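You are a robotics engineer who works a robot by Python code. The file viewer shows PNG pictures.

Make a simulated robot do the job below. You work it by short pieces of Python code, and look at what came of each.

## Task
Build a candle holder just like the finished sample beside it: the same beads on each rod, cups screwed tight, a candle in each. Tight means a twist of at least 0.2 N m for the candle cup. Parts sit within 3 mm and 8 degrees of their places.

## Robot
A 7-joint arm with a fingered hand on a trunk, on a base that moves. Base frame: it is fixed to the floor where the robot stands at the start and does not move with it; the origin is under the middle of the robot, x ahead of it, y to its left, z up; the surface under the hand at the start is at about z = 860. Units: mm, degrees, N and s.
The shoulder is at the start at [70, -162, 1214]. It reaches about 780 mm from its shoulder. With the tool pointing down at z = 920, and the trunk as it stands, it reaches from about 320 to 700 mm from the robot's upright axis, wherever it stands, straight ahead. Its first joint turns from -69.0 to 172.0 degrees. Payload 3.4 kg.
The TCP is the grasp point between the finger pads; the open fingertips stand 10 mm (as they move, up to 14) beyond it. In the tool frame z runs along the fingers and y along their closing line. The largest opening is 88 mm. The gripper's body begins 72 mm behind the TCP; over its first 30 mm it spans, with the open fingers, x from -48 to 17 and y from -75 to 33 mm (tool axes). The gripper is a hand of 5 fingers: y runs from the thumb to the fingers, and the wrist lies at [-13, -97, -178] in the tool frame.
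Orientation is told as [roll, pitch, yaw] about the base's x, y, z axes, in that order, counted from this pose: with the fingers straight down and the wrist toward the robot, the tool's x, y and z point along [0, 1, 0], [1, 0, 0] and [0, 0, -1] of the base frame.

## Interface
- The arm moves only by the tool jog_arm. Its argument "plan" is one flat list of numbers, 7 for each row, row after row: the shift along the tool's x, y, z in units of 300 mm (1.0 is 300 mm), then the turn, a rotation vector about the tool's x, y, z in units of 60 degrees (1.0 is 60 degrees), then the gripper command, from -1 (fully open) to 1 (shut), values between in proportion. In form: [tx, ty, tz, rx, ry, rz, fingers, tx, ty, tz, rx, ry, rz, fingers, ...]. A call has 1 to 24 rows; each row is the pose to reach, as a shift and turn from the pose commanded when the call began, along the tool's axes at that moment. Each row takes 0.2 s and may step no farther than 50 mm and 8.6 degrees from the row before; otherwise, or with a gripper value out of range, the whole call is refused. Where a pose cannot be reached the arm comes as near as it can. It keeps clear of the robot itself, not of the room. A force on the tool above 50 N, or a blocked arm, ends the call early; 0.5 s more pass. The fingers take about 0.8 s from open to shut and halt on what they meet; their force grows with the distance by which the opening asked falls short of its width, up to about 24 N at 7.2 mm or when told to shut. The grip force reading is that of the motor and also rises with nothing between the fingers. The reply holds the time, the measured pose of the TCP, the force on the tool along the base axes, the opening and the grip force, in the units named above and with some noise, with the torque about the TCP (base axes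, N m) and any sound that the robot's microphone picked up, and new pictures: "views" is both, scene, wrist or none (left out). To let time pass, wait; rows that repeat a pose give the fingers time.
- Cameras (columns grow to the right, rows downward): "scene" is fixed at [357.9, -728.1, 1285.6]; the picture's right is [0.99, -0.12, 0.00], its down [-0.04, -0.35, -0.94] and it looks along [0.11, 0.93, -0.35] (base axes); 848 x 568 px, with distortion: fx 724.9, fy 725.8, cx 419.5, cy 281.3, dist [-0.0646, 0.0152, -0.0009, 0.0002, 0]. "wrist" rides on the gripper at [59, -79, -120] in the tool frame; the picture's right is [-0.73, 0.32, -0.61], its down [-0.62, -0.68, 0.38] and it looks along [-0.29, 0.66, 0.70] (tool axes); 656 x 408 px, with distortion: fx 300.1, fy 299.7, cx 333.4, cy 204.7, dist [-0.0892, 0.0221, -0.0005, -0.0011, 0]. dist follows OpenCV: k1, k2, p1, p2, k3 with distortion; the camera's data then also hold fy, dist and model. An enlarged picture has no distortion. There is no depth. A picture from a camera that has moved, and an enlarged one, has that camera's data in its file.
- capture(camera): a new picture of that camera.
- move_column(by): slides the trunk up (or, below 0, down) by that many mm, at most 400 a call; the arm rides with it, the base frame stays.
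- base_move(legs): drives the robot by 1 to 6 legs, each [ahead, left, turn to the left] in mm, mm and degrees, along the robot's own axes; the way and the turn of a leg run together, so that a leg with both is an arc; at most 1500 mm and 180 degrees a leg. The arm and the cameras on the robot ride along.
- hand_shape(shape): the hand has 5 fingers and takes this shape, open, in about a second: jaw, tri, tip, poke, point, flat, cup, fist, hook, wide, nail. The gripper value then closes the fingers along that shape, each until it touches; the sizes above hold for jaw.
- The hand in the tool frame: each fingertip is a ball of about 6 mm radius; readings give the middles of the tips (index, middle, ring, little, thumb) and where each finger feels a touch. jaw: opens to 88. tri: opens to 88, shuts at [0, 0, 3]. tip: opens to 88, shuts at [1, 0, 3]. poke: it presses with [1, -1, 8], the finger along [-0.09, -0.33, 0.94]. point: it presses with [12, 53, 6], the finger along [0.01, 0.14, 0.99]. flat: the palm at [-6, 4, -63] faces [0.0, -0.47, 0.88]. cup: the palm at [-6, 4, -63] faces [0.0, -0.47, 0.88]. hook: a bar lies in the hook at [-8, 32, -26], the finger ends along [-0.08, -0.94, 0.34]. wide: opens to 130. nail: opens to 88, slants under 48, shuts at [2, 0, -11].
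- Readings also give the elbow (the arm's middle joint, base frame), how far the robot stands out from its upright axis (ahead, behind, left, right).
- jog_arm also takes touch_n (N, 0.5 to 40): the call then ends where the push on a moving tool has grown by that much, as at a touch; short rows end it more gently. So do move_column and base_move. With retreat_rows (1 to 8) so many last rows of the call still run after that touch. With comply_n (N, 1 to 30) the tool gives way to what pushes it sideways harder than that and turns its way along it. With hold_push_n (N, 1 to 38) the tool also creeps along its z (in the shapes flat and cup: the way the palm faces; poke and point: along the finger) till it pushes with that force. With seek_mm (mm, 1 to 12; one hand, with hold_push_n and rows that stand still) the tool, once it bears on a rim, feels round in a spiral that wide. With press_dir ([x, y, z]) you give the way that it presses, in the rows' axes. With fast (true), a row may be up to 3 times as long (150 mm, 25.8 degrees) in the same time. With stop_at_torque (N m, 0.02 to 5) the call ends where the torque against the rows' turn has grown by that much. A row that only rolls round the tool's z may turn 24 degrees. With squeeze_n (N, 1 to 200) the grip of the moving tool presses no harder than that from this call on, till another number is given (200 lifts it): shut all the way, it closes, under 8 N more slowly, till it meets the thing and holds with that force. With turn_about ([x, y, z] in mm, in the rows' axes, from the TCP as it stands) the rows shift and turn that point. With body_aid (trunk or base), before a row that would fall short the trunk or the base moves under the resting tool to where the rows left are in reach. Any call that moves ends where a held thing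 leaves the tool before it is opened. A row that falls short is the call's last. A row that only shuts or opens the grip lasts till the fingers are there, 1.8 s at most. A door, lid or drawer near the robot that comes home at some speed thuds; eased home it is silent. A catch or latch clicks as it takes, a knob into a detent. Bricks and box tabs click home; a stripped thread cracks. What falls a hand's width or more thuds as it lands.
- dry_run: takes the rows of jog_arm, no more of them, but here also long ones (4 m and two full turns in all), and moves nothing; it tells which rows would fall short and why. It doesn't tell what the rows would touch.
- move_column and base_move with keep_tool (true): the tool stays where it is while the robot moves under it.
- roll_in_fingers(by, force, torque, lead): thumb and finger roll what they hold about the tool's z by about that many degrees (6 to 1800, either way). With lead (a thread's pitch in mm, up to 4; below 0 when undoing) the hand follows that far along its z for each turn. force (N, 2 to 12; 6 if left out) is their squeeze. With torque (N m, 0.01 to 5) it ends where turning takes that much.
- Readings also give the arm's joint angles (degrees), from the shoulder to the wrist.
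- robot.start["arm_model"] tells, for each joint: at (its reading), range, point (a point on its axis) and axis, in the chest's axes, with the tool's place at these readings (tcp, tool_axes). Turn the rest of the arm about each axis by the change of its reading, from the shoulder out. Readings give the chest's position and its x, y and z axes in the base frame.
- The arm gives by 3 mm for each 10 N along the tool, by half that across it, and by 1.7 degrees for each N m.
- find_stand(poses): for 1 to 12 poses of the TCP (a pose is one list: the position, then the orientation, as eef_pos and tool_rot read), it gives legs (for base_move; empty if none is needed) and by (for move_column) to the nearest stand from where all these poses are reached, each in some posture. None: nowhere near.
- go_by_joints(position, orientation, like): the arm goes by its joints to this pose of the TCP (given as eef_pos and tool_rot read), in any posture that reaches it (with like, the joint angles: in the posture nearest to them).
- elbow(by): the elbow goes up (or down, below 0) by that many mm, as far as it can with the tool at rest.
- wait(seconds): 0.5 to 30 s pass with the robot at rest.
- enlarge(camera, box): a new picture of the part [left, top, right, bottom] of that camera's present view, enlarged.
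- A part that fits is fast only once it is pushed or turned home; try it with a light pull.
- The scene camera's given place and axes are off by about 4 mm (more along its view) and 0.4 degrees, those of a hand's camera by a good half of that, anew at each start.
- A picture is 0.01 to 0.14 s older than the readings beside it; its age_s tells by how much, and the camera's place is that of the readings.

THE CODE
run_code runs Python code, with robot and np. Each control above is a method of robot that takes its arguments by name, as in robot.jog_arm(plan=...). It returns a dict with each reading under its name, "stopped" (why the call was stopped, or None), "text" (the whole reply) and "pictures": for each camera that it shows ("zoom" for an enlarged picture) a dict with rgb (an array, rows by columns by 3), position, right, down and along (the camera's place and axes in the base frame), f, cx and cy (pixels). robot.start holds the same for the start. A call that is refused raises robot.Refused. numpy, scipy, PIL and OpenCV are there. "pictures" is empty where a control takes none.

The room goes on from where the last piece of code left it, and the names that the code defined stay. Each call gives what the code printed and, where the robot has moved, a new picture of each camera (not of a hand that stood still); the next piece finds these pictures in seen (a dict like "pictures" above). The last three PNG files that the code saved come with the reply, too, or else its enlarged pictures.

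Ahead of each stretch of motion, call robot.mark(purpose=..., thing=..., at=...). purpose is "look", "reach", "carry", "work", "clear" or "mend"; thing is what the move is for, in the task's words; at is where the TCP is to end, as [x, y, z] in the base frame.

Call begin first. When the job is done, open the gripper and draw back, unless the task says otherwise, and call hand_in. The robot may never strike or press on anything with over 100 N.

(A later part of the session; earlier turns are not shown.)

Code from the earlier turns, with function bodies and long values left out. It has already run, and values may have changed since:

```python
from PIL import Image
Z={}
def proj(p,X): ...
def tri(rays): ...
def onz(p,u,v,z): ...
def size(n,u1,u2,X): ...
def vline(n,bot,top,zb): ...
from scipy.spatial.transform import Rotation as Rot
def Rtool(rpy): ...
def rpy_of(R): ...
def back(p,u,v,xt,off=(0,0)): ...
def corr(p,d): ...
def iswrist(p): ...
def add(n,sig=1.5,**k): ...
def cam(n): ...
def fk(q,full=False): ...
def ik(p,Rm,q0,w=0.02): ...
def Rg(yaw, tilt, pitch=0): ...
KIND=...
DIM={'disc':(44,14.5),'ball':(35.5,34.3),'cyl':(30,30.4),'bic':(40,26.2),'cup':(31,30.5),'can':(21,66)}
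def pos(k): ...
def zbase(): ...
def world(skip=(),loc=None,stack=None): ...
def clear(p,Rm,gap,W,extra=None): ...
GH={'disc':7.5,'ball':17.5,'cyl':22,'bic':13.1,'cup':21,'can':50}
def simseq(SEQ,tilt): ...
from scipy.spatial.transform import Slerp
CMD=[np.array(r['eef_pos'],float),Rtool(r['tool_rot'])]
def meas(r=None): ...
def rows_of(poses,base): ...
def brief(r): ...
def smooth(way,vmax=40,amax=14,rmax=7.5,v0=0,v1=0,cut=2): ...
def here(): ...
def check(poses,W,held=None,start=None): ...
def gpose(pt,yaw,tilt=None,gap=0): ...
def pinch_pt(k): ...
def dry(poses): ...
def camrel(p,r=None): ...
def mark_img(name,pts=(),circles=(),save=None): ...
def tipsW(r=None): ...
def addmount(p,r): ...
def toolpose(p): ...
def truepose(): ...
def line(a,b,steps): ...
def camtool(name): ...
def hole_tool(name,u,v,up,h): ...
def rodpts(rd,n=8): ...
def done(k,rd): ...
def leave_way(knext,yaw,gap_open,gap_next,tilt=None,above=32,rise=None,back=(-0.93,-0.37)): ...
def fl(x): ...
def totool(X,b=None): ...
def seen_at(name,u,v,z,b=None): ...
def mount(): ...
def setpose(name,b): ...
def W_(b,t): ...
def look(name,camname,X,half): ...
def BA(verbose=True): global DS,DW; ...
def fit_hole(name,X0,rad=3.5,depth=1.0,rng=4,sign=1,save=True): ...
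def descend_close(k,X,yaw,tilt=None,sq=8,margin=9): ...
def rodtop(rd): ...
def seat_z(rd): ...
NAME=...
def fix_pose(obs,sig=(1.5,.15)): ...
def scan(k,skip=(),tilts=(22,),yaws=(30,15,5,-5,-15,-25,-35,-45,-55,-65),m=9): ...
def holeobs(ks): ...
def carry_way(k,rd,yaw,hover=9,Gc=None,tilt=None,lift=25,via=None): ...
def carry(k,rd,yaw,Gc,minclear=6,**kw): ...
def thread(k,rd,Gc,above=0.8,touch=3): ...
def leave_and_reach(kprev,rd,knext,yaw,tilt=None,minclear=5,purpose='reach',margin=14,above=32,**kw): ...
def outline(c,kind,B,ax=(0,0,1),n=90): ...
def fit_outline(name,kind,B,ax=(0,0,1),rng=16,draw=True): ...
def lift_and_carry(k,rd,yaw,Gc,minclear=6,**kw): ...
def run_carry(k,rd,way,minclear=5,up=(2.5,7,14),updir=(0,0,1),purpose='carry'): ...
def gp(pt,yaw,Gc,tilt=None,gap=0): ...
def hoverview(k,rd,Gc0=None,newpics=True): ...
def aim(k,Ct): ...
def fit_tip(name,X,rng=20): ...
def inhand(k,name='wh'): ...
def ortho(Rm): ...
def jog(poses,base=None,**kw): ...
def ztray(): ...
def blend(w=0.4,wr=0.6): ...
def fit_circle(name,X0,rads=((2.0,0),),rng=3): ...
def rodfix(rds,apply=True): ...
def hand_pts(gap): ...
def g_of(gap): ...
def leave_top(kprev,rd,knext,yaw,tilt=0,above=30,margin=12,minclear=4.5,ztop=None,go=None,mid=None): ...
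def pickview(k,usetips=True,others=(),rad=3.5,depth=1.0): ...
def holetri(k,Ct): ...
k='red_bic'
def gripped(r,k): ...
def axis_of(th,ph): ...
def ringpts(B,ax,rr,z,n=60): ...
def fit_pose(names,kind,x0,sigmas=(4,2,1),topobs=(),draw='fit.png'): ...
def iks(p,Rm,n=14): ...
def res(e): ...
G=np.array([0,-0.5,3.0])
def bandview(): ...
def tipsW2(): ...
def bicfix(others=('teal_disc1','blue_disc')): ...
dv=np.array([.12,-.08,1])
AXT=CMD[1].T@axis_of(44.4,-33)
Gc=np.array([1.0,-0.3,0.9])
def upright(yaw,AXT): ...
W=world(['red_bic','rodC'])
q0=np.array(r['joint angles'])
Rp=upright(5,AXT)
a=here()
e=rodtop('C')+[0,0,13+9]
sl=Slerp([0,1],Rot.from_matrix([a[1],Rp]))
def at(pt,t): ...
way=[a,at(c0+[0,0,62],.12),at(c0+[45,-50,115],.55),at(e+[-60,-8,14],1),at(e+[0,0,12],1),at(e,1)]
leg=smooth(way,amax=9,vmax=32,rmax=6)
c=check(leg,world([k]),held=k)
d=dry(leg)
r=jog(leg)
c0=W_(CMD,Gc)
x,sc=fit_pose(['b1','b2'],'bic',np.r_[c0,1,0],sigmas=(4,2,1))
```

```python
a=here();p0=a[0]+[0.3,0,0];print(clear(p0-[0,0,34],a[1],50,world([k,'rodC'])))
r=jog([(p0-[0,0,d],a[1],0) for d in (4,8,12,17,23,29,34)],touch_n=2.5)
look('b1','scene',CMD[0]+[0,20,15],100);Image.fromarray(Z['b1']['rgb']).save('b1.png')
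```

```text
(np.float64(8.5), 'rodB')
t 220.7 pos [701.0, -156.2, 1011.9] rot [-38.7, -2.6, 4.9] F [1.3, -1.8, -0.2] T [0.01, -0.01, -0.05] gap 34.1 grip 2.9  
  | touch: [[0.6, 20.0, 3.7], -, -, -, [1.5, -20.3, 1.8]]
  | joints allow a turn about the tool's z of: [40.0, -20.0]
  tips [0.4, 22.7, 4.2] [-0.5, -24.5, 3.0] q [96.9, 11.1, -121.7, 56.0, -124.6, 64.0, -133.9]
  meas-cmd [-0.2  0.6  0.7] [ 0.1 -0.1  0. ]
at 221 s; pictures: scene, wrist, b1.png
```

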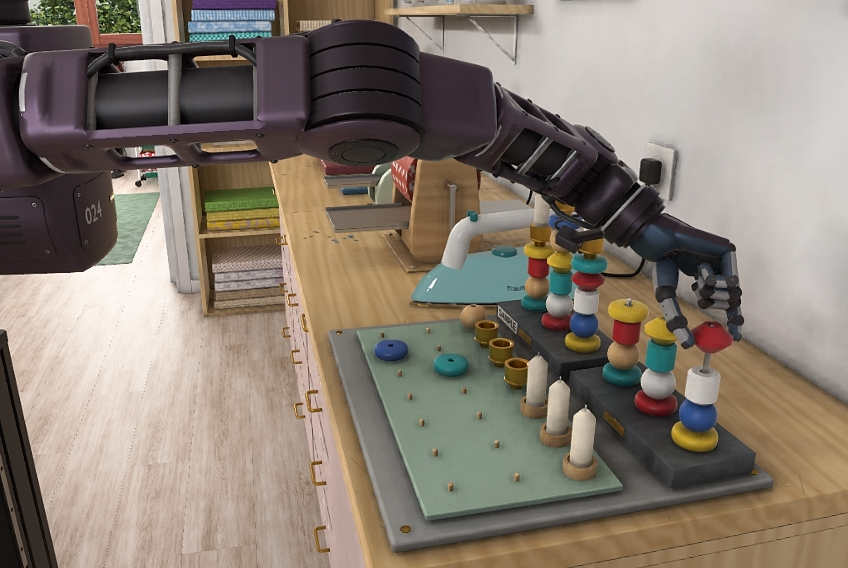

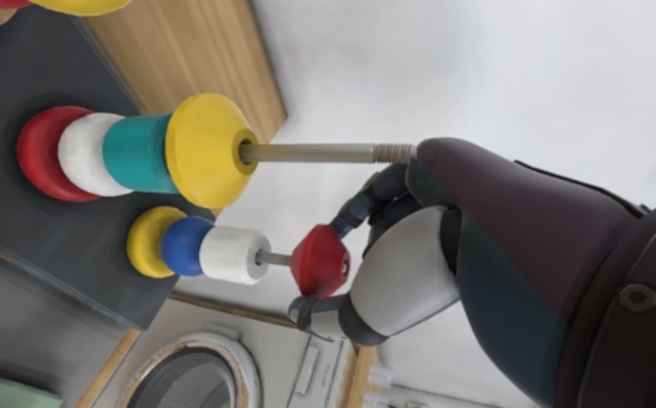

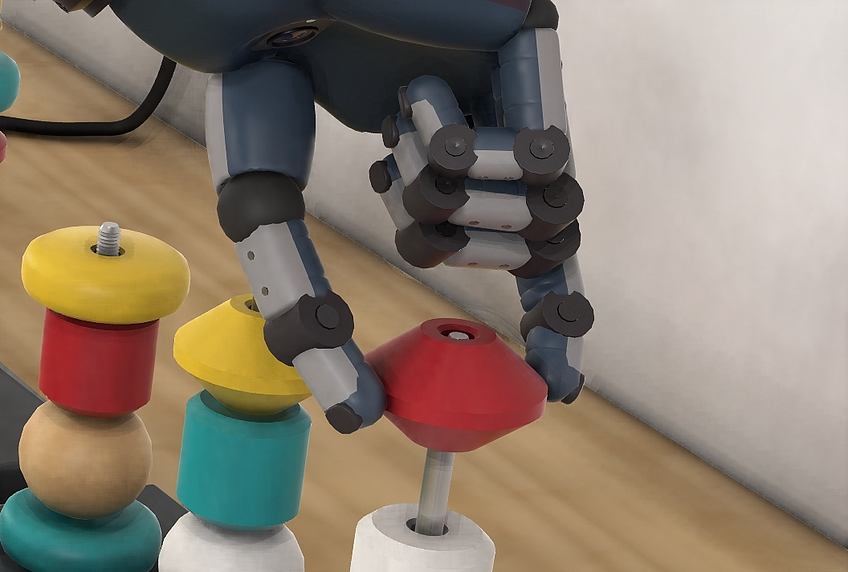

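```python
TILT=18;GH['disc']=7.3;GH['ball']=16.6
scan('teal_disc1',skip=['red_bic'],tilts=(18,),yaws=(0,-12,-25,-35));scan('wood2',tilts=(18,),yaws=(25,12,0,-12,-25,-40,-50,-60))
done('red_bic','C');k='teal_disc1';YAW=-28;a=here()
pre=gpose(pinch_pt(k)+[0,0,30],YAW,gap=57);sl=Slerp([0,1],Rot.from_matrix([a[1],pre[1]]))
way=[(a[0],a[1],52),(a[0]+[0,0,48],a[1],52),(a[0]+[-85,5,52],sl(.2).as_matrix(),52),(pre[0]+[18,-25,85],sl(.95).as_matrix(),57),pre]
leg=smooth(way,amax=12);c=check(leg,world(),start=way[0]);d=dry(leg);print(len(leg),c,d);assert c[0]>4.5 and 'every row' in d
robot.mark(purpose='clear',thing=NAME['red_bic'],at=fl(CMD[0]));jog([way[0]])
robot.mark(purpose='reach',thing=NAME[k],at=fl(pinch_pt(k)));r=jog(leg);assert not r['stopped'];blend()
X=pickview(k,others=['wood2'])
```

```text
teal_disc1 18 0:8.8cup2 -12:12.1cup2 -25:17.9cup2 -35:22.9cup2
wood2 18 25:6.4cup1 12:4.8cup1 0:4.8cup1 -12:4.6cup1 -25:2.0cup1 -40:2.7cup1 -50:5.6cup1 -60:6.2cup1
15 (np.float64(7.2), 'rodC', 0) every row is in reach
t 221.9 pos [700.4, -155.2, 1012.6] rot [-38.7, -2.6, 4.9] F [0.7, 1.0, 0.0] T [0.0, 0.0, 0.0] gap 55.1 grip 0.2  
  | mean force: [0.02, -0.48, 0.21]
  | joints allow a turn about the tool's z of: [40.0, -20.0]
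  tips [0.3, 32.0, 4.6] [0.0, -32.7, 3.1] q [96.9, 11.0, -121.7, 56.1, -124.6, 64.1, -133.9]
  meas-cmd [-0.8  1.6  1.4] [ 0.1 -0.1  0. ]
t 225.3 pos [491.2, 54.6, 920.8] rot [17.8, 0.0, -27.8] F [-0.1, -1.2, 0.6] T [0.02, 0.04, -0.01] gap 60.4 grip 0.1  
  | joints allow a turn about the tool's z of: [360.0, -40.0]
  tips [-0.1, 34.1, 4.2] [-0.3, -35.5, 3.2] q [95.9, 7.5, -123.5, 107.1, -134.9, 74.1, -29.5]
  meas-cmd [ 0.5  1.4 -1.2] [-0.2  0.1  0.2]
  readings-cmd [-0.4  1.6 -1.6]
seen-model [ 0.  -0.2  0. ] 0.93
  tip [ 1. -1.] 0.66
  tip [0. 3.] 0.72
wood2 [-0.1 -1.2  0. ] 0.95
  pose fix [-0.1  0.7 -0. ] [ 1.  -0.1 -1.2 -0.4 -0.3 -0.2 -0.1 -1.5]
  final [-0.1  0.5  0. ]
at 225 s; pictures: scene, wrist, pick.png
```

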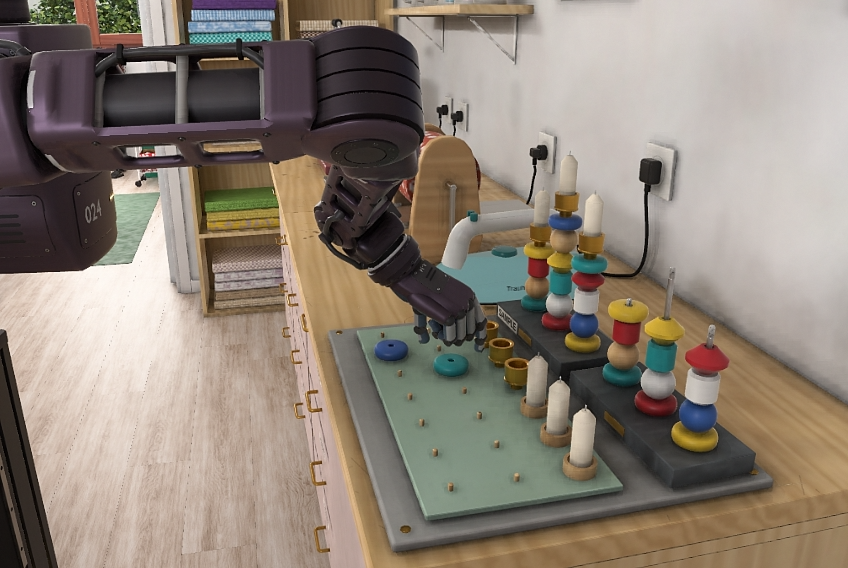

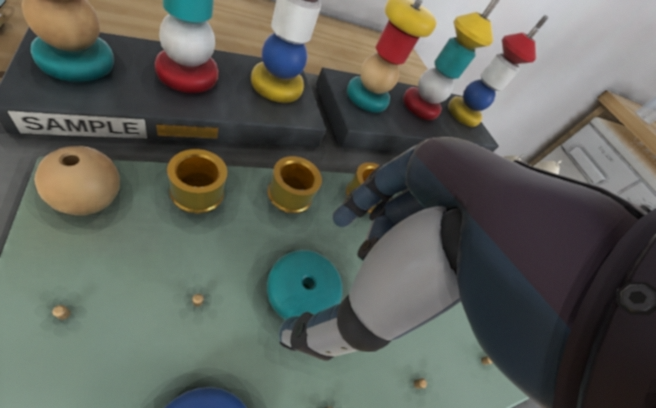

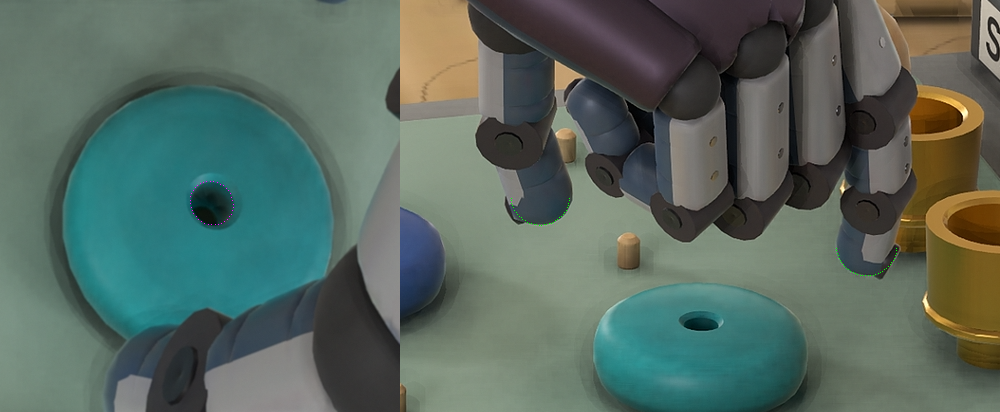

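```python
def descend(k,X,yaw,tilt=None,margin=8,minclear=3):
    d,hh=DIM[KIND[k]];tg=gpose(X+[0,0,GH[KIND[k]]-hh],yaw,tilt,gap=d+margin)
    leg=smooth([here(),tg],amax=8);c=check(leg,world([k]));print('clear',c);assert c[0]>=minclear
    return jog(leg)
def settle_close(k,X,sq=6,tol=0.9):
    d,hh=DIM[KIND[k]];e=X+[0,0,GH[KIND[k]]-hh]-W_(CMD,G);print('pinch error',e);a=here()
    rows=[(a[0]+e,a[1],a[2]),(a[0]+e,a[1],0)] if np.linalg.norm(e)>tol else [(a[0],a[1],0)]
    return jog(rows,squeeze_n=sq)
r=descend(k,X,YAW);X=pickview(k,others=['wood2'])
```

```text
clear (np.float64(18.1), 'cup2', 0)
t 226.4 pos [491.3, 54.4, 893.4] rot [18.1, -0.3, -28.2] F [-1.1, 0.8, 0.0] T [-0.01, 0.01, 0.03] gap 54.4 grip 0.1  
  | joints allow a turn about the tool's z of: [360.0, -30.0]
  tips [-0.1, 31.6, 3.6] [0.1, -32.9, 3.8] q [92.1, 6.5, -125.4, 104.4, -138.6, 73.6, -27.7]
  meas-cmd [0.7 0.7 1.4] [-0.1 -0.3 -0.2]
seen-model [-1.4  1.4  0. ] 0.91
  tip [ 8. -9.] 0.29
  tip [ 3. -6.] 0.53
wood2 [-3.  -1.3  0. ] 0.95
  pose fix [ 0.6 -0.3  2.1] [ 0.5  0.2 -0.3 -0.8 -0.  -0.8]
  final [0.1 0.2 0. ]
at 226 s; pictures: scene, wrist, pick.png
```

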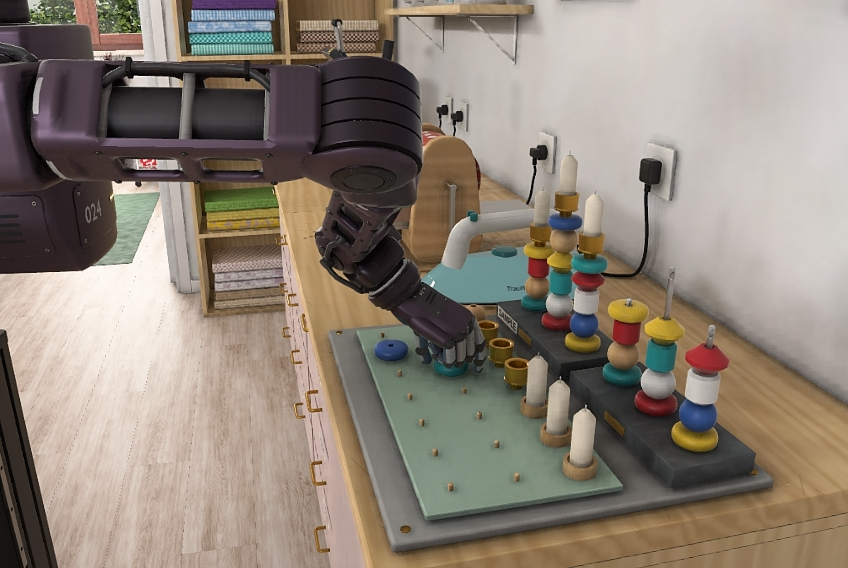

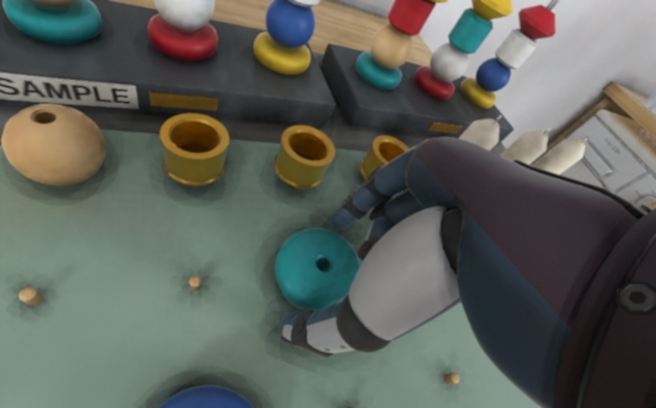

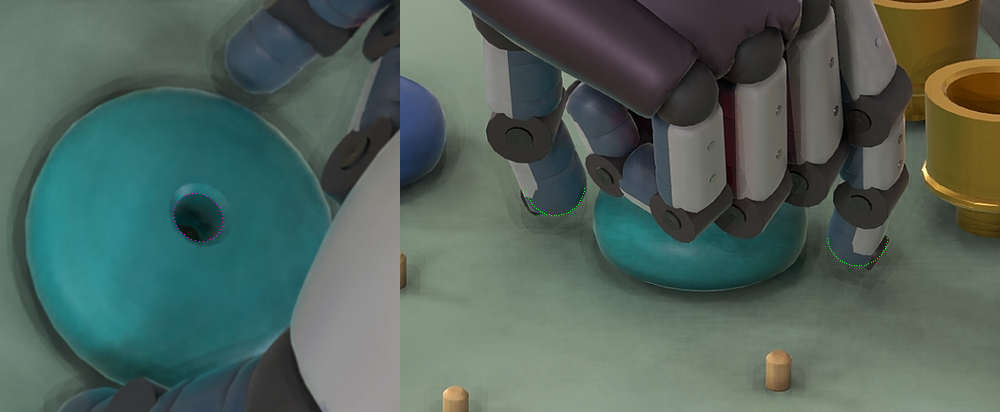

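```python
GH['disc']=7.6
r=settle_close(k,X);assert gripped(r,k);Gc=inhand(k)
look('sp','scene',CMD[0],71);mark_img('sp',tipsW2())
```

```text
pinch error [-0.4 -0.  -1.8]
t 228.6 pos [489.9, 53.6, 891.0] rot [18.1, -0.2, -28.2] F [0.5, 0.3, 1.1] T [0.01, 0.01, 0.01] gap 37.5 grip 2.8  
  | touch: [[-0.4, 20.4, 3.2], -, -, -, [-0.4, -23.4, 3.8]]
  | joints allow a turn about the tool's z of: [360.0, -30.0]
  tips [-0.3, 24.3, 2.6] [0.3, -27.1, 2.8] q [91.8, 6.5, -125.4, 104.3, -138.8, 73.5, -27.6]
  meas-cmd [-0.9  0.2 -1.3] [-0.  -0.2 -0.2]
touch [[-0.4, 20.4, 3.2], None, None, None, [-0.4, -23.4, 3.8]]
Traceback (most recent call last):
  File "code105", line 3, in <module>
    r=settle_close(k,X);assert gripped(r,k);Gc=inhand(k)
                               ~~~~~~~^^^^^
AssertionError
at 229 s; pictures: scene, wrist
```

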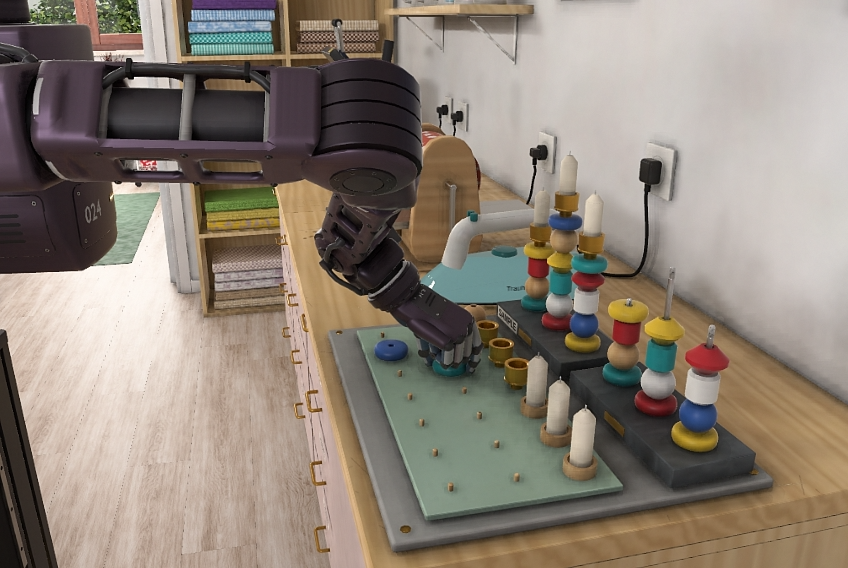

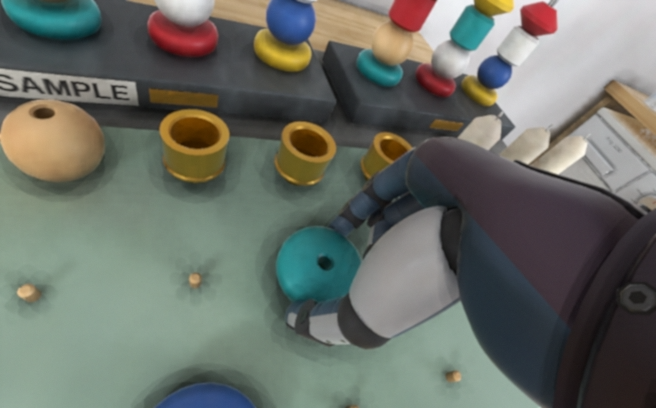

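```python
Gc=inhand(k)
robot.mark(purpose='carry',thing=NAME[k],at=fl(np.r_[rodtop('C')[:2],seat_z('C')+7]))
a=here();r=jog([(a[0]+[0,0,d],a[1],0) for d in (2.5,7,13)]);Gc=inhand(k)
c0=W_(CMD,Gc);look('b1','scene',c0,71);look('b2','wrist',c0,80)
x,sc=fit_pose(['b1','b2'],'disc',np.r_[c0,1,0],sigmas=(3,2,1));print(x,sc,totool(x[:3]))
```

```text
in hand [-0.2 -0.7  2.9] score 0.91
t 229.6 pos [490.4, 52.9, 903.3] rot [18.1, -0.2, -28.2] F [0.3, -1.1, -1.0] T [-0.01, -0.04, -0.02] gap 37.5 grip 2.8  
  | touch: [[-0.4, 19.8, 2.7], -, -, -, [0.0, -22.2, 3.2]]
  | joints allow a turn about the tool's z of: [360.0, -30.0]
  tips [-0.3, 24.3, 2.6] [0.3, -27.1, 2.8] q [93.9, 6.6, -125.2, 105.7, -137.1, 73.6, -27.5]
  meas-cmd [-0.4 -0.5 -2. ] [-0.  -0.2 -0.2]
in hand [-0.4 -0.8  2.9] score 0.96
[489.8  54.1 902.   -5.6  12.6] -0.48407776279634307 [-0.8 -1.3  3.1]
at 230 s; pictures: scene, wrist, fit.png
```

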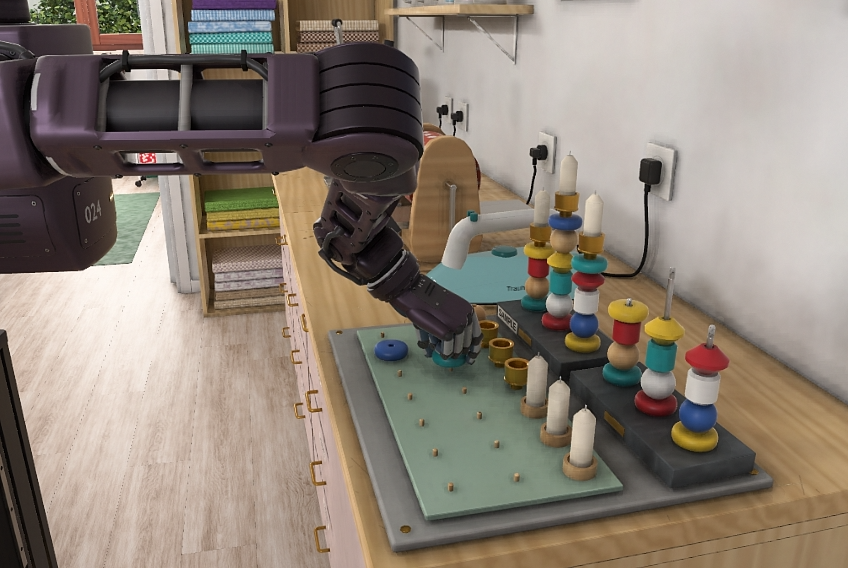

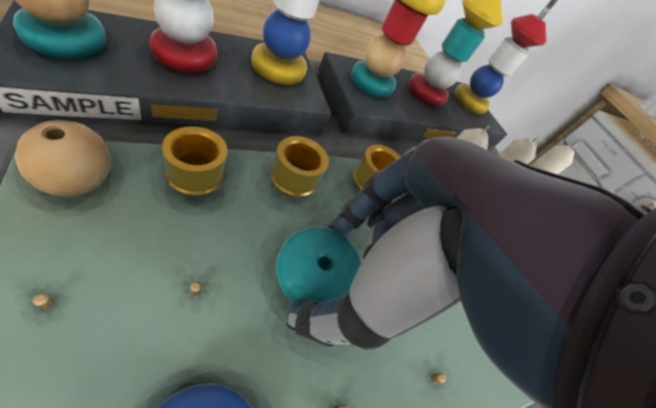

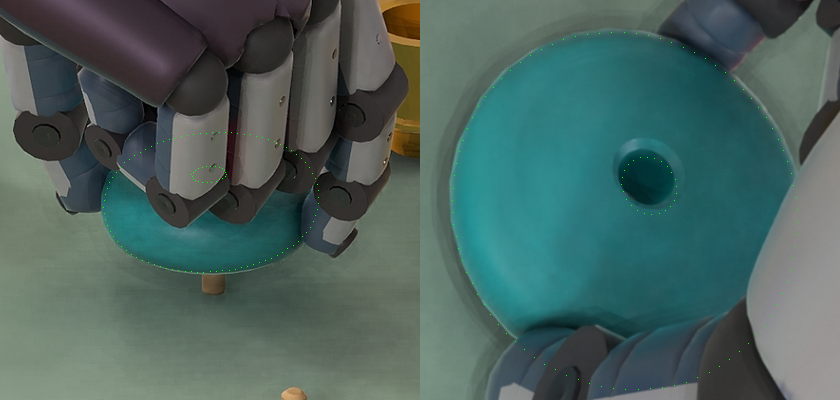

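```python
r=carry(k,'C',-28,Gc,via=rodtop('C')+[-55,12,GH['disc']+23]);blend();rodfix('B');Cw,Ct,Tl=hoverview(k,'C',Gc)
```

```text
(np.float64(21.1), 'cup2', 0) (np.float64(9.0), 'rodC', 11) every row is in reach
t 232.9 pos [700.5, -158.6, 1040.4] rot [18.1, -0.2, -28.2] F [-0.8, -0.2, -0.7] T [0.0, 0.02, -0.04] gap 36.4 grip 3.2  
  | touch: [[-0.5, 19.5, 4.1], -, -, -, [0.2, -22.3, 2.6]]
  | joints allow a turn about the tool's z of: [50.0, -30.0]
  tips [0.1, 23.5, 3.3] [0.9, -27.2, 2.0] q [103.2, 27.2, -119.9, 65.0, -102.9, 45.3, -95.8]
  meas-cmd [-0.7 -0.9 -1. ] [-0.  -0.2 -0.2]
  readings-cmd [-0.4 -0.6 -1.6]
rod B [ 0.6 -0.6  0. ] 0.75
pose fix [-0.6  0.6 -0.1 -0.  -0.   0. ] [-0.1  0.1]
wh [-2. -2.] 0.46 sh [-1.  2.] 0.52 
wh [ 0. -2.] 0.45 sh [1. 1.] 0.52 
centre-rod: wrist [-0.5  0.6 15.4] both [-0.3  0.5 14.9] miss 0.2 top hole-centre [ 0.  -0.2] 0.98
at 233 s; pictures: scene, wrist, rods.png, hover.png
```

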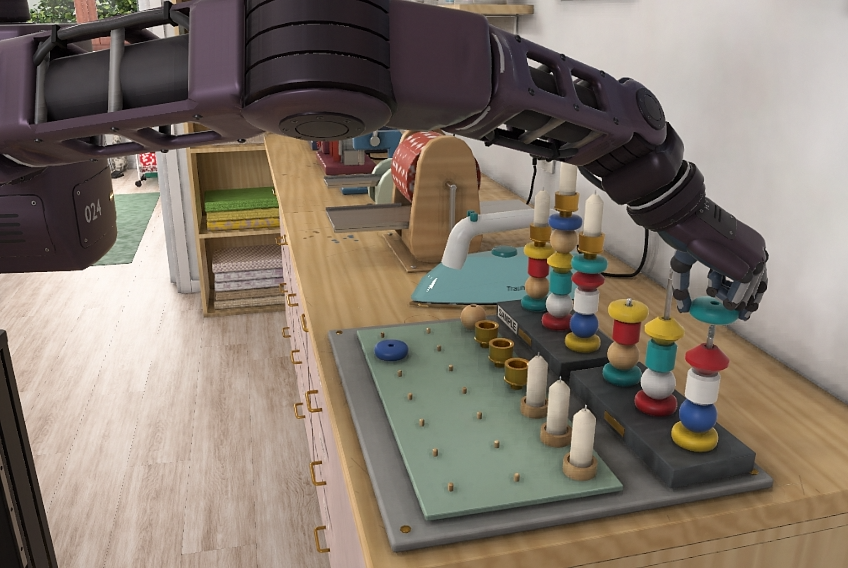

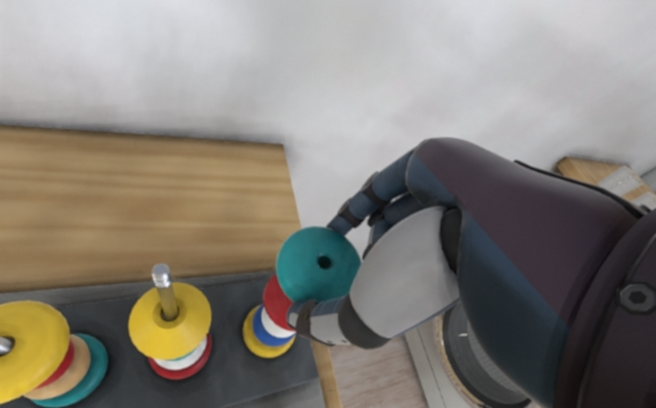

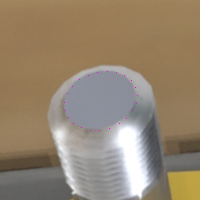

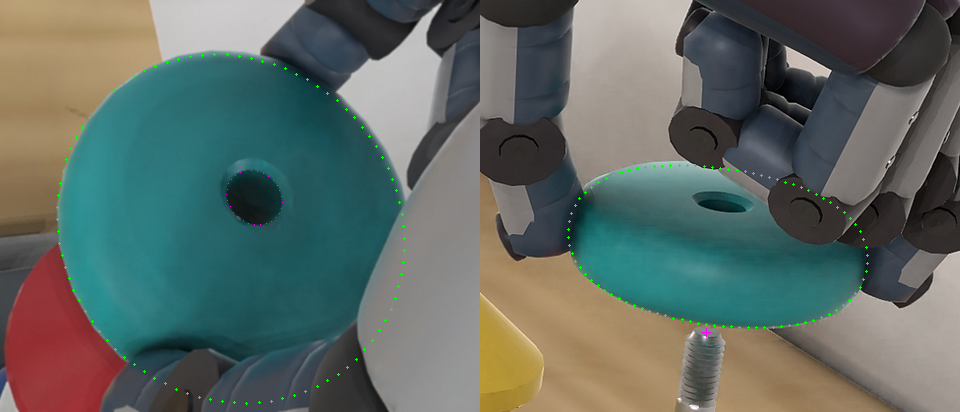

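```python
Gc=aim(k,Ct);r=thread(k,'C',Gc);assert not r['stopped'] and r['finger_gap']>30
r=leave_top(k,'C','wood2',2,tilt=18,above=36,margin=13,mid=[520,20,1020])
k='wood2';YAW=2;X=pickview(k)
```

```text
clear (np.float64(32.6), 'yel_bic', 0) (np.float64(8.4), 'rodC') every row is in reach
t 234.7 pos [700.8, -158.3, 1011.7] rot [18.1, -0.2, -28.2] F [0.6, 0.8, -0.3] T [0.04, 0.01, 0.01] gap 37.3 grip 3.1  
  | touch: [[0.4, 18.6, 2.4], -, -, -, [0.4, -21.5, 3.2]]
  | joints allow a turn about the tool's z of: [50.0, -30.0]
  tips [0.4, 24.9, 3.5] [1.3, -26.6, 2.7] q [100.5, 27.1, -120.7, 65.1, -105.9, 43.0, -93.0]
  meas-cmd [ 0.  -0.5 -1.3] [ 0.  -0.1 -0.1]
underside over seat 0.7999999999998408
(np.float64(9.9), 'rodC', 0) (np.float64(17.1), 'wood2', 13) every row is in reach
t 235.9 pos [701.0, -158.3, 1011.8] rot [18.1, -0.2, -28.2] F [0.4, 0.2, 0.0] T [-0.01, 0.02, 0.02] gap 57.8 grip 0.1  
  | mean force: [0.31, -0.1, -0.13]
  | joints allow a turn about the tool's z of: [50.0, -30.0]
  tips [-0.3, 33.4, 3.7] [1.1, -34.2, 3.5] q [100.5, 27.0, -120.7, 64.9, -105.8, 43.0, -93.2]
  meas-cmd [ 0.2 -0.5 -1.2] [ 0.  -0.1 -0.1]
t 239.6 pos [541.4, 174.9, 938.0] rot [18.1, -0.2, 1.9] F [0.3, 0.9, 0.1] T [-0.03, 0.01, 0.03] gap 48.9 grip 0.1  
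  | joints allow a turn about the tool's z of: [60.0, -100.0]
  tips [0.0, 30.5, 3.4] [0.1, -31.2, 2.9] q [90.5, -1.8, -114.8, 80.1, -130.1, 50.2, -70.0]
  meas-cmd [ 0.1 -0.3  0.7] [ 0.1 -0.2 -0.1]
  readings-cmd [-0.1 -0.4  1.2]
seen-model [0.7 0.3 0. ] 0.89
  tip [-4.  0.] 0.67
  tip [3. 0.] 0.65
  pose fix [-0.5 -0.3  0. ] [-0.1  0.4  0.3  0.1 -0.9  0.1]
  final [0.2 0.  0. ]
at 240 s; pictures: scene, wrist, pick.png
```

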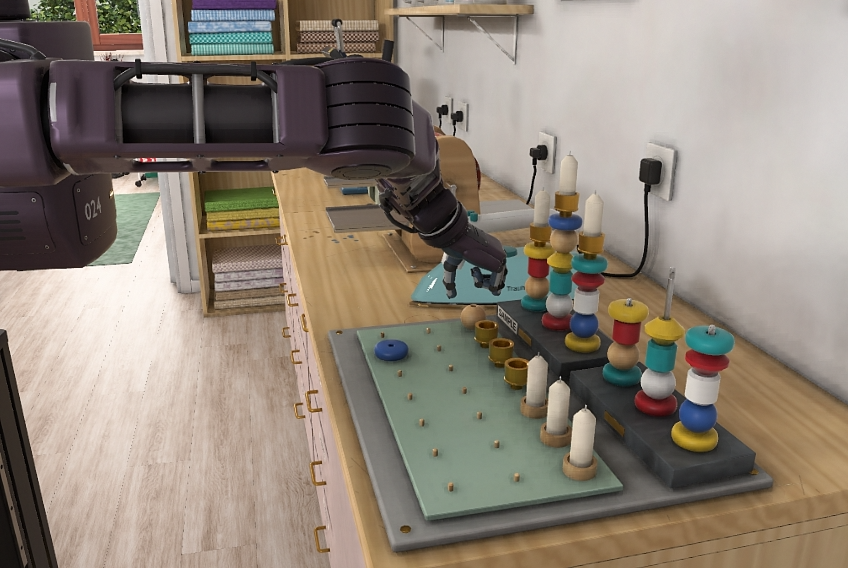

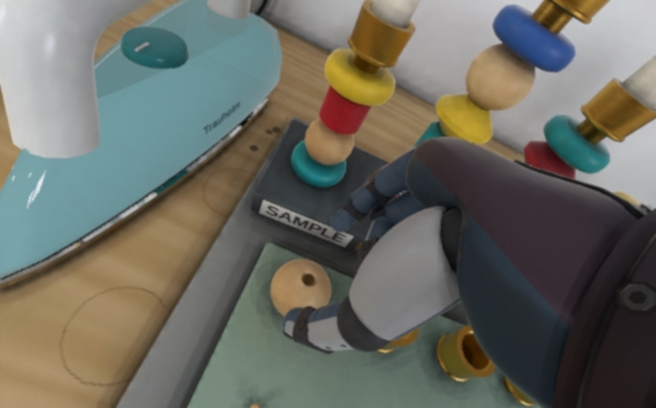

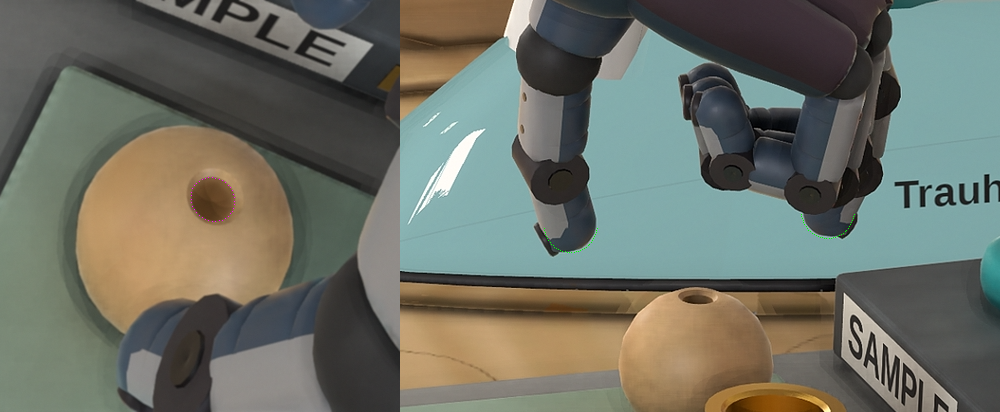

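```python
r=descend(k,X,YAW);X=pickview(k)
e=X+[0,0,GH['ball']-34]-W_(CMD,G);assert np.linalg.norm(e)<3
r=settle_close(k,X,tol=1.5);Gc=inhand(k)
```

```text
clear (np.float64(4.8), 'cup1', 4)
t 240.8 pos [540.1, 175.7, 900.1] rot [18.2, -0.2, 1.9] F [-0.1, 0.3, -0.1] T [0.03, 0.0, 0.02] gap 42.9 grip 0.0  
  | joints allow a turn about the tool's z of: [60.0, -100.0]
  tips [-0.5, 28.0, 3.6] [0.5, -27.6, 2.6] q [83.5, -1.5, -112.1, 76.7, -135.7, 50.6, -72.1]
  meas-cmd [-1.4  0.5 -1.2] [ 0.2 -0.2 -0.1]
seen-model [0.7 0.8 0. ] 0.82
  tip [2. 0.] 0.38
  tip [-1.  2.] 0.56
  pose fix [-0.5 -0.7 -0. ] [ 0.   0.4 -0.6  0.5 -0.1 -0.2]
  final [0.2 0.1 0. ]
pinch error [0.5 0.8 0. ]
t 242.0 pos [540.2, 175.3, 899.6] rot [18.2, -0.2, 1.9] F [-0.4, -0.2, 0.1] T [-0.02, -0.03, -0.01] gap 28.7 grip 6.1  
  | mean force: [0.11, 0.25, 0.1]
  | touch: [[-0.3, 15.5, 3.1], -, -, -, [0.1, -17.9, 2.3]]
  | joints allow a turn about the tool's z of: [60.0, -100.0]
  tips [-0.1, 20.5, 2.6] [0.4, -22.3, 1.7] q [83.5, -1.5, -112.2, 76.7, -135.9, 50.6, -72.0]
  meas-cmd [-0.8  0.8 -1.7] [ 0.2 -0.2 -0.1]
in hand [0.7 0.2 3.2] score 0.8
at 242 s; pictures: scene, wrist, pick.png
```

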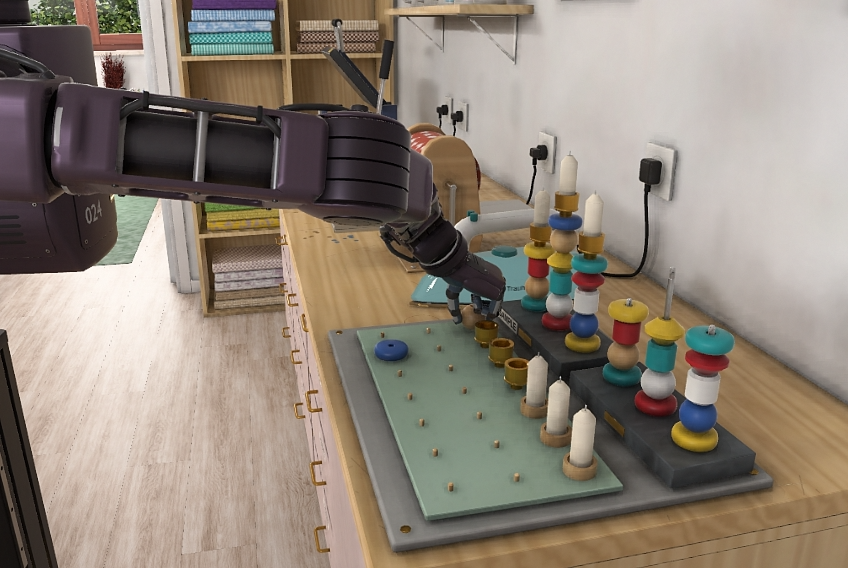

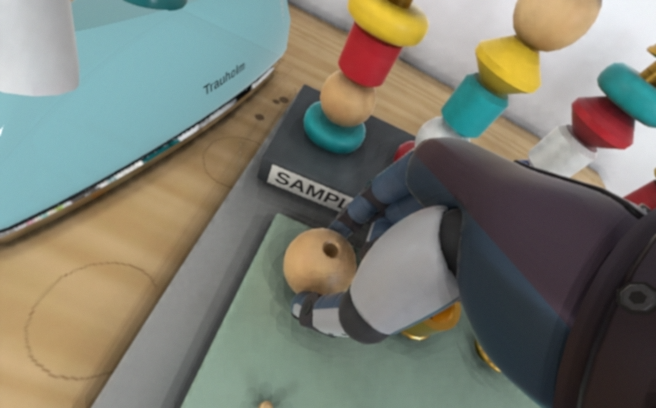

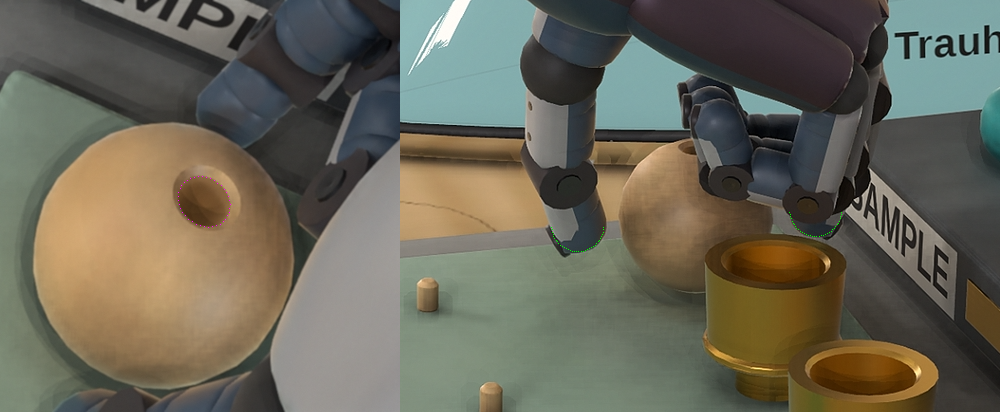

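```python
c0=W_(CMD,Gc);e=rodtop('B')+[0,0,GH['ball']+9]
way=[gp(c0+[0,0,55],2,Gc),gp([545,70,1030],-12,Gc),gp(e+[-65,5,14],-32,Gc),gp(e+[0,0,12],-32,Gc),gp(e,-32,Gc)]
r=run_carry(k,'B',way,minclear=7);rodfix('A');Cw,Ct,Tl=hoverview(k,'B',Gc)
```

```text
(np.float64(21.1), 'cup1', 0) (np.float64(9.0), 'rodB', 12) every row is in reach
t 246.1 pos [689.1, -88.8, 1083.1] rot [18.1, 0.1, -31.7] F [0.5, -0.2, 0.1] T [0.0, 0.01, 0.01] gap 28.7 grip 6.0  
  | touch: [[-0.1, 17.4, 2.8], -, -, -, [1.0, -18.6, 1.6]]
  | joints allow a turn about the tool's z of: [40.0, -50.0]
  tips [-0.1, 20.5, 2.6] [0.4, -22.3, 1.7] q [101.1, 22.2, -103.7, 67.5, -112.5, 63.1, -88.5]
  meas-cmd [ 0.8  0.7 -1.2] [0.1 0.  0.3]
  readings-cmd [ 1.4  1.4 -1.3]
rod A [-0.6 -1.   0. ] 0.69
pose fix [ 0.5  0.9  0.1  0.  -0.  -0. ] [-0.2 -0.1]
wh [-1. -5.] 0.50 sh [-1. -5.] 0.53 
wh [1. 0.] 0.57 sh [-1.  1.] 0.54 
centre-rod: wrist [ 1.7  1.5 25.6] both [ 1.   1.8 26.4] miss 0.2 top hole-centre [-0.1 -0.1] 0.96
at 246 s; pictures: scene, wrist, rods.png, hover.png
```

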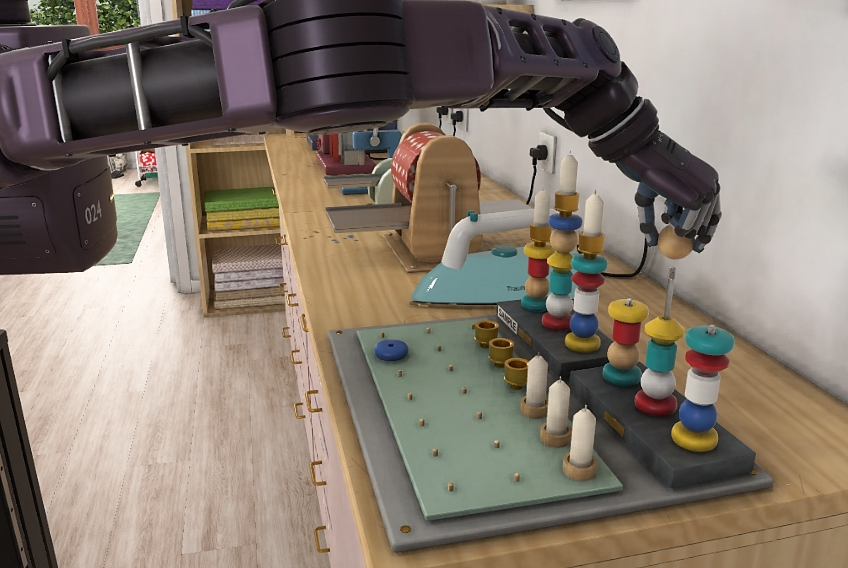

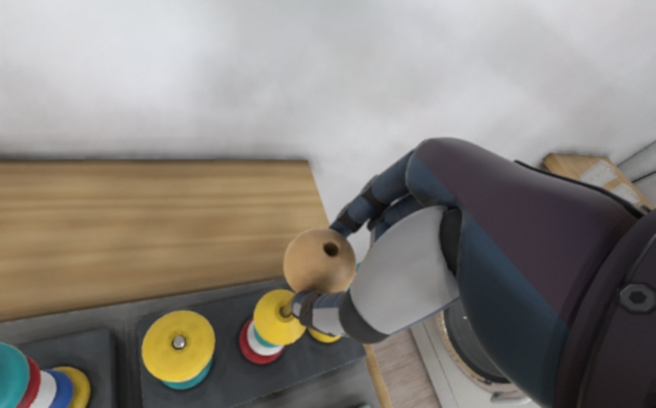

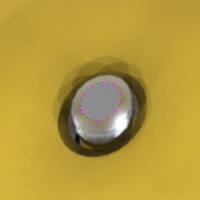

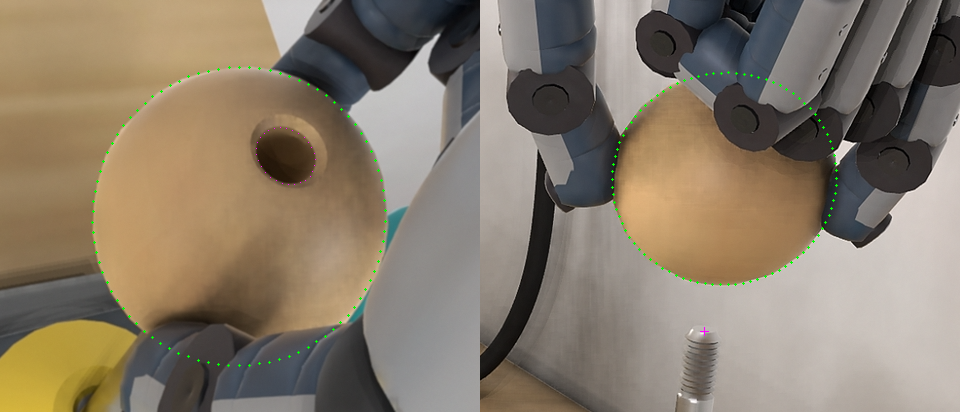

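```python
Gc=aim(k,Ct);r=thread(k,'B',Gc);assert not r['stopped'] and r['finger_gap']>24
r=leave_top(k,'B','blue_disc',-12,tilt=18,above=30,margin=13,minclear=3.5)
k='blue_disc';YAW=-12;X=pickview(k)
```

```text
clear (np.float64(18.6), 'teal_disc1', 0) (np.float64(6.1), 'rodB') every row is in reach
t 249.6 pos [687.9, -89.9, 1020.3] rot [18.1, 0.1, -31.7] F [-0.3, 0.0, -0.5] T [-0.01, 0.03, 0.02] gap 28.2 grip 6.0  
  | touch: [[-0.1, 16.9, 3.1], -, -, -, [1.3, -17.8, 1.7]]
  | joints allow a turn about the tool's z of: [50.0, -40.0]
  tips [-0.1, 20.5, 2.6] [1.3, -22.5, 2.1] q [95.2, 22.6, -106.0, 68.6, -118.5, 58.3, -83.2]
  meas-cmd [-0.3 -0.1 -0.5] [0.1 0.  0.1]
underside over seat 0.7999999999998408
(np.float64(6.1), 'rodB', 0) (np.float64(15.2), 'wood2', 0) every row is in reach
t 251.0 pos [687.9, -89.9, 1020.6] rot [18.1, 0.1, -31.7] F [0.7, -0.3, -1.3] T [0.04, 0.04, 0.03] gap 48.6 grip 0.0  
  | mean force: [-0.2, -0.09, -0.2]
  | joints allow a turn about the tool's z of: [50.0, -40.0]
  tips [-0.5, 30.1, 3.8] [0.7, -30.2, 2.4] q [95.2, 22.6, -106.0, 68.6, -118.5, 58.3, -83.2]
  meas-cmd [-0.3 -0.1 -0.2] [0.1 0.  0.1]
t 254.4 pos [421.8, 103.4, 921.8] rot [17.8, -0.1, -12.1] F [-0.1, 0.6, 0.4] T [-0.01, 0.0, -0.04] gap 58.3 grip 0.0  
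  | joints allow a turn about the tool's z of: [360.0, -30.0]
  tips [-0.2, 34.0, 4.0] [0.3, -35.3, 3.1] q [95.6, 2.2, -123.6, 116.2, -141.0, 75.0, -29.5]
  meas-cmd [ 0.1 -0.4 -0.5] [-0.2 -0.1 -0.1]
  readings-cmd [-0.3 -1.1 -0.6]
seen-model [0.3 0.7 0. ] 0.98
  tip [1. 0.] 0.72
  tip [0. 0.] 0.7
  pose fix [-0.3 -0.6  0.2] [ 0.1  0.3 -0.3  0.1 -0.2  0.1]
  final [0.1 0.1 0. ]
at 254 s; pictures: scene, wrist, pick.png
```

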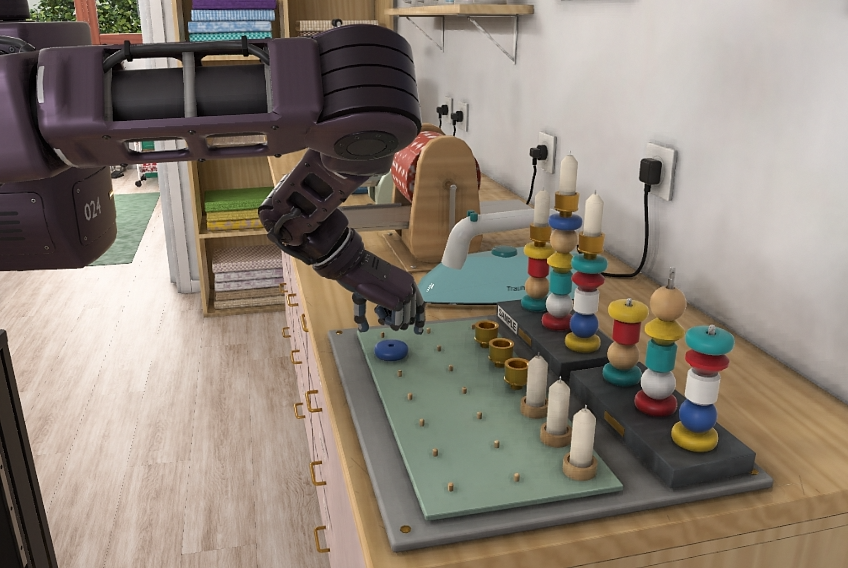

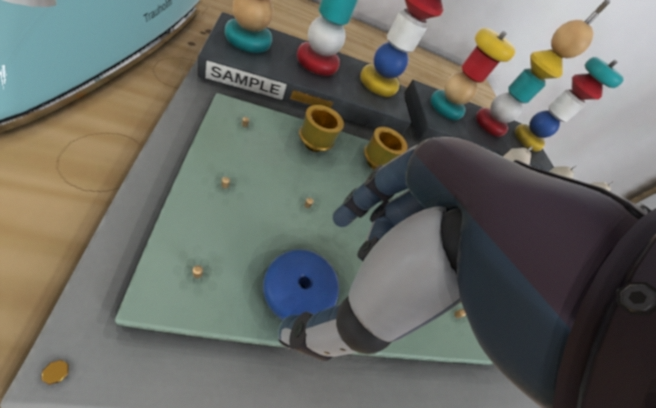

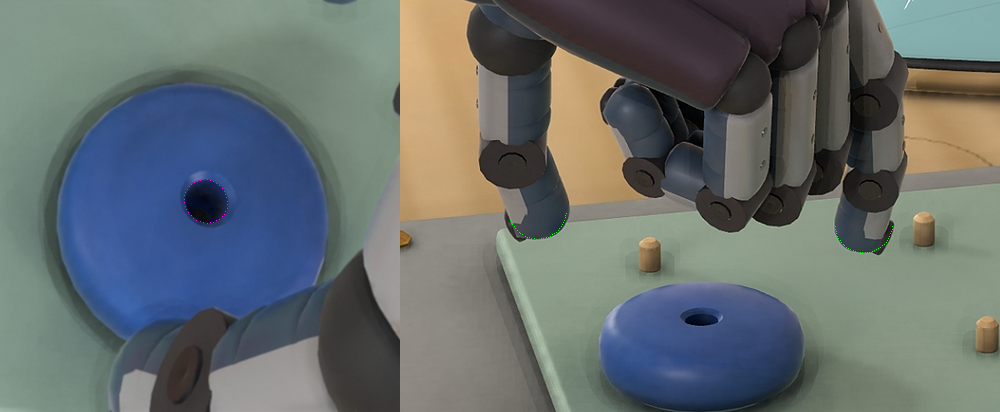

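```python
r=descend(k,X,YAW);X=pickview(k)
e=X+[0,0,GH['disc']-14.3]-W_(CMD,G);assert np.linalg.norm(e)<3
r=settle_close(k,X);Gc=inhand(k)
```

```text
clear (np.float64(73.6), 'cup1', 2)
t 256.4 pos [422.9, 104.8, 892.6] rot [17.9, -0.1, -12.1] F [0.2, -0.6, 0.4] T [0.02, 0.0, 0.01] gap 53.9 grip 0.0  
  | joints allow a turn about the tool's z of: [360.0, -20.0]
  tips [0.2, 32.6, 4.1] [-0.6, -33.2, 3.1] q [91.6, 1.3, -126.0, 112.9, -144.8, 74.1, -28.7]
  meas-cmd [1.  0.9 0.3] [-0.1 -0.1 -0.1]
seen-model [-1.6  0.7  0. ] 0.97
  tip [ 2. -6.] 0.44
  tip [ 6. -5.] 0.62
  pose fix [ 0.8 -0.3  1.3] [ 0.2 -0.1  0.3  0.3 -0.4  0. ]
  final [-0.1  0.1  0. ]
pinch error [-1.   0.2 -1.3]
t 257.5 pos [423.4, 104.6, 891.6] rot [17.9, -0.1, -12.1] F [1.3, 0.3, 1.2] T [-0.01, -0.03, -0.02] gap 41.4 grip 1.8  
  | touch: [[-3.2, 24.2, 8.2], -, -, -, -]
  | joints allow a turn about the tool's z of: [360.0, -20.0]
  tips [0.2, 24.5, 4.0] [-0.2, -31.4, 3.2] q [91.3, 1.1, -126.1, 112.7, -145.1, 74.2, -28.5]
  meas-cmd [ 1.7  0.8 -0.7] [-0.1 -0.1 -0.1]
in hand [-0.4 -2.1  2.9] score 0.92
at 258 s; pictures: scene, wrist, pick.png
```

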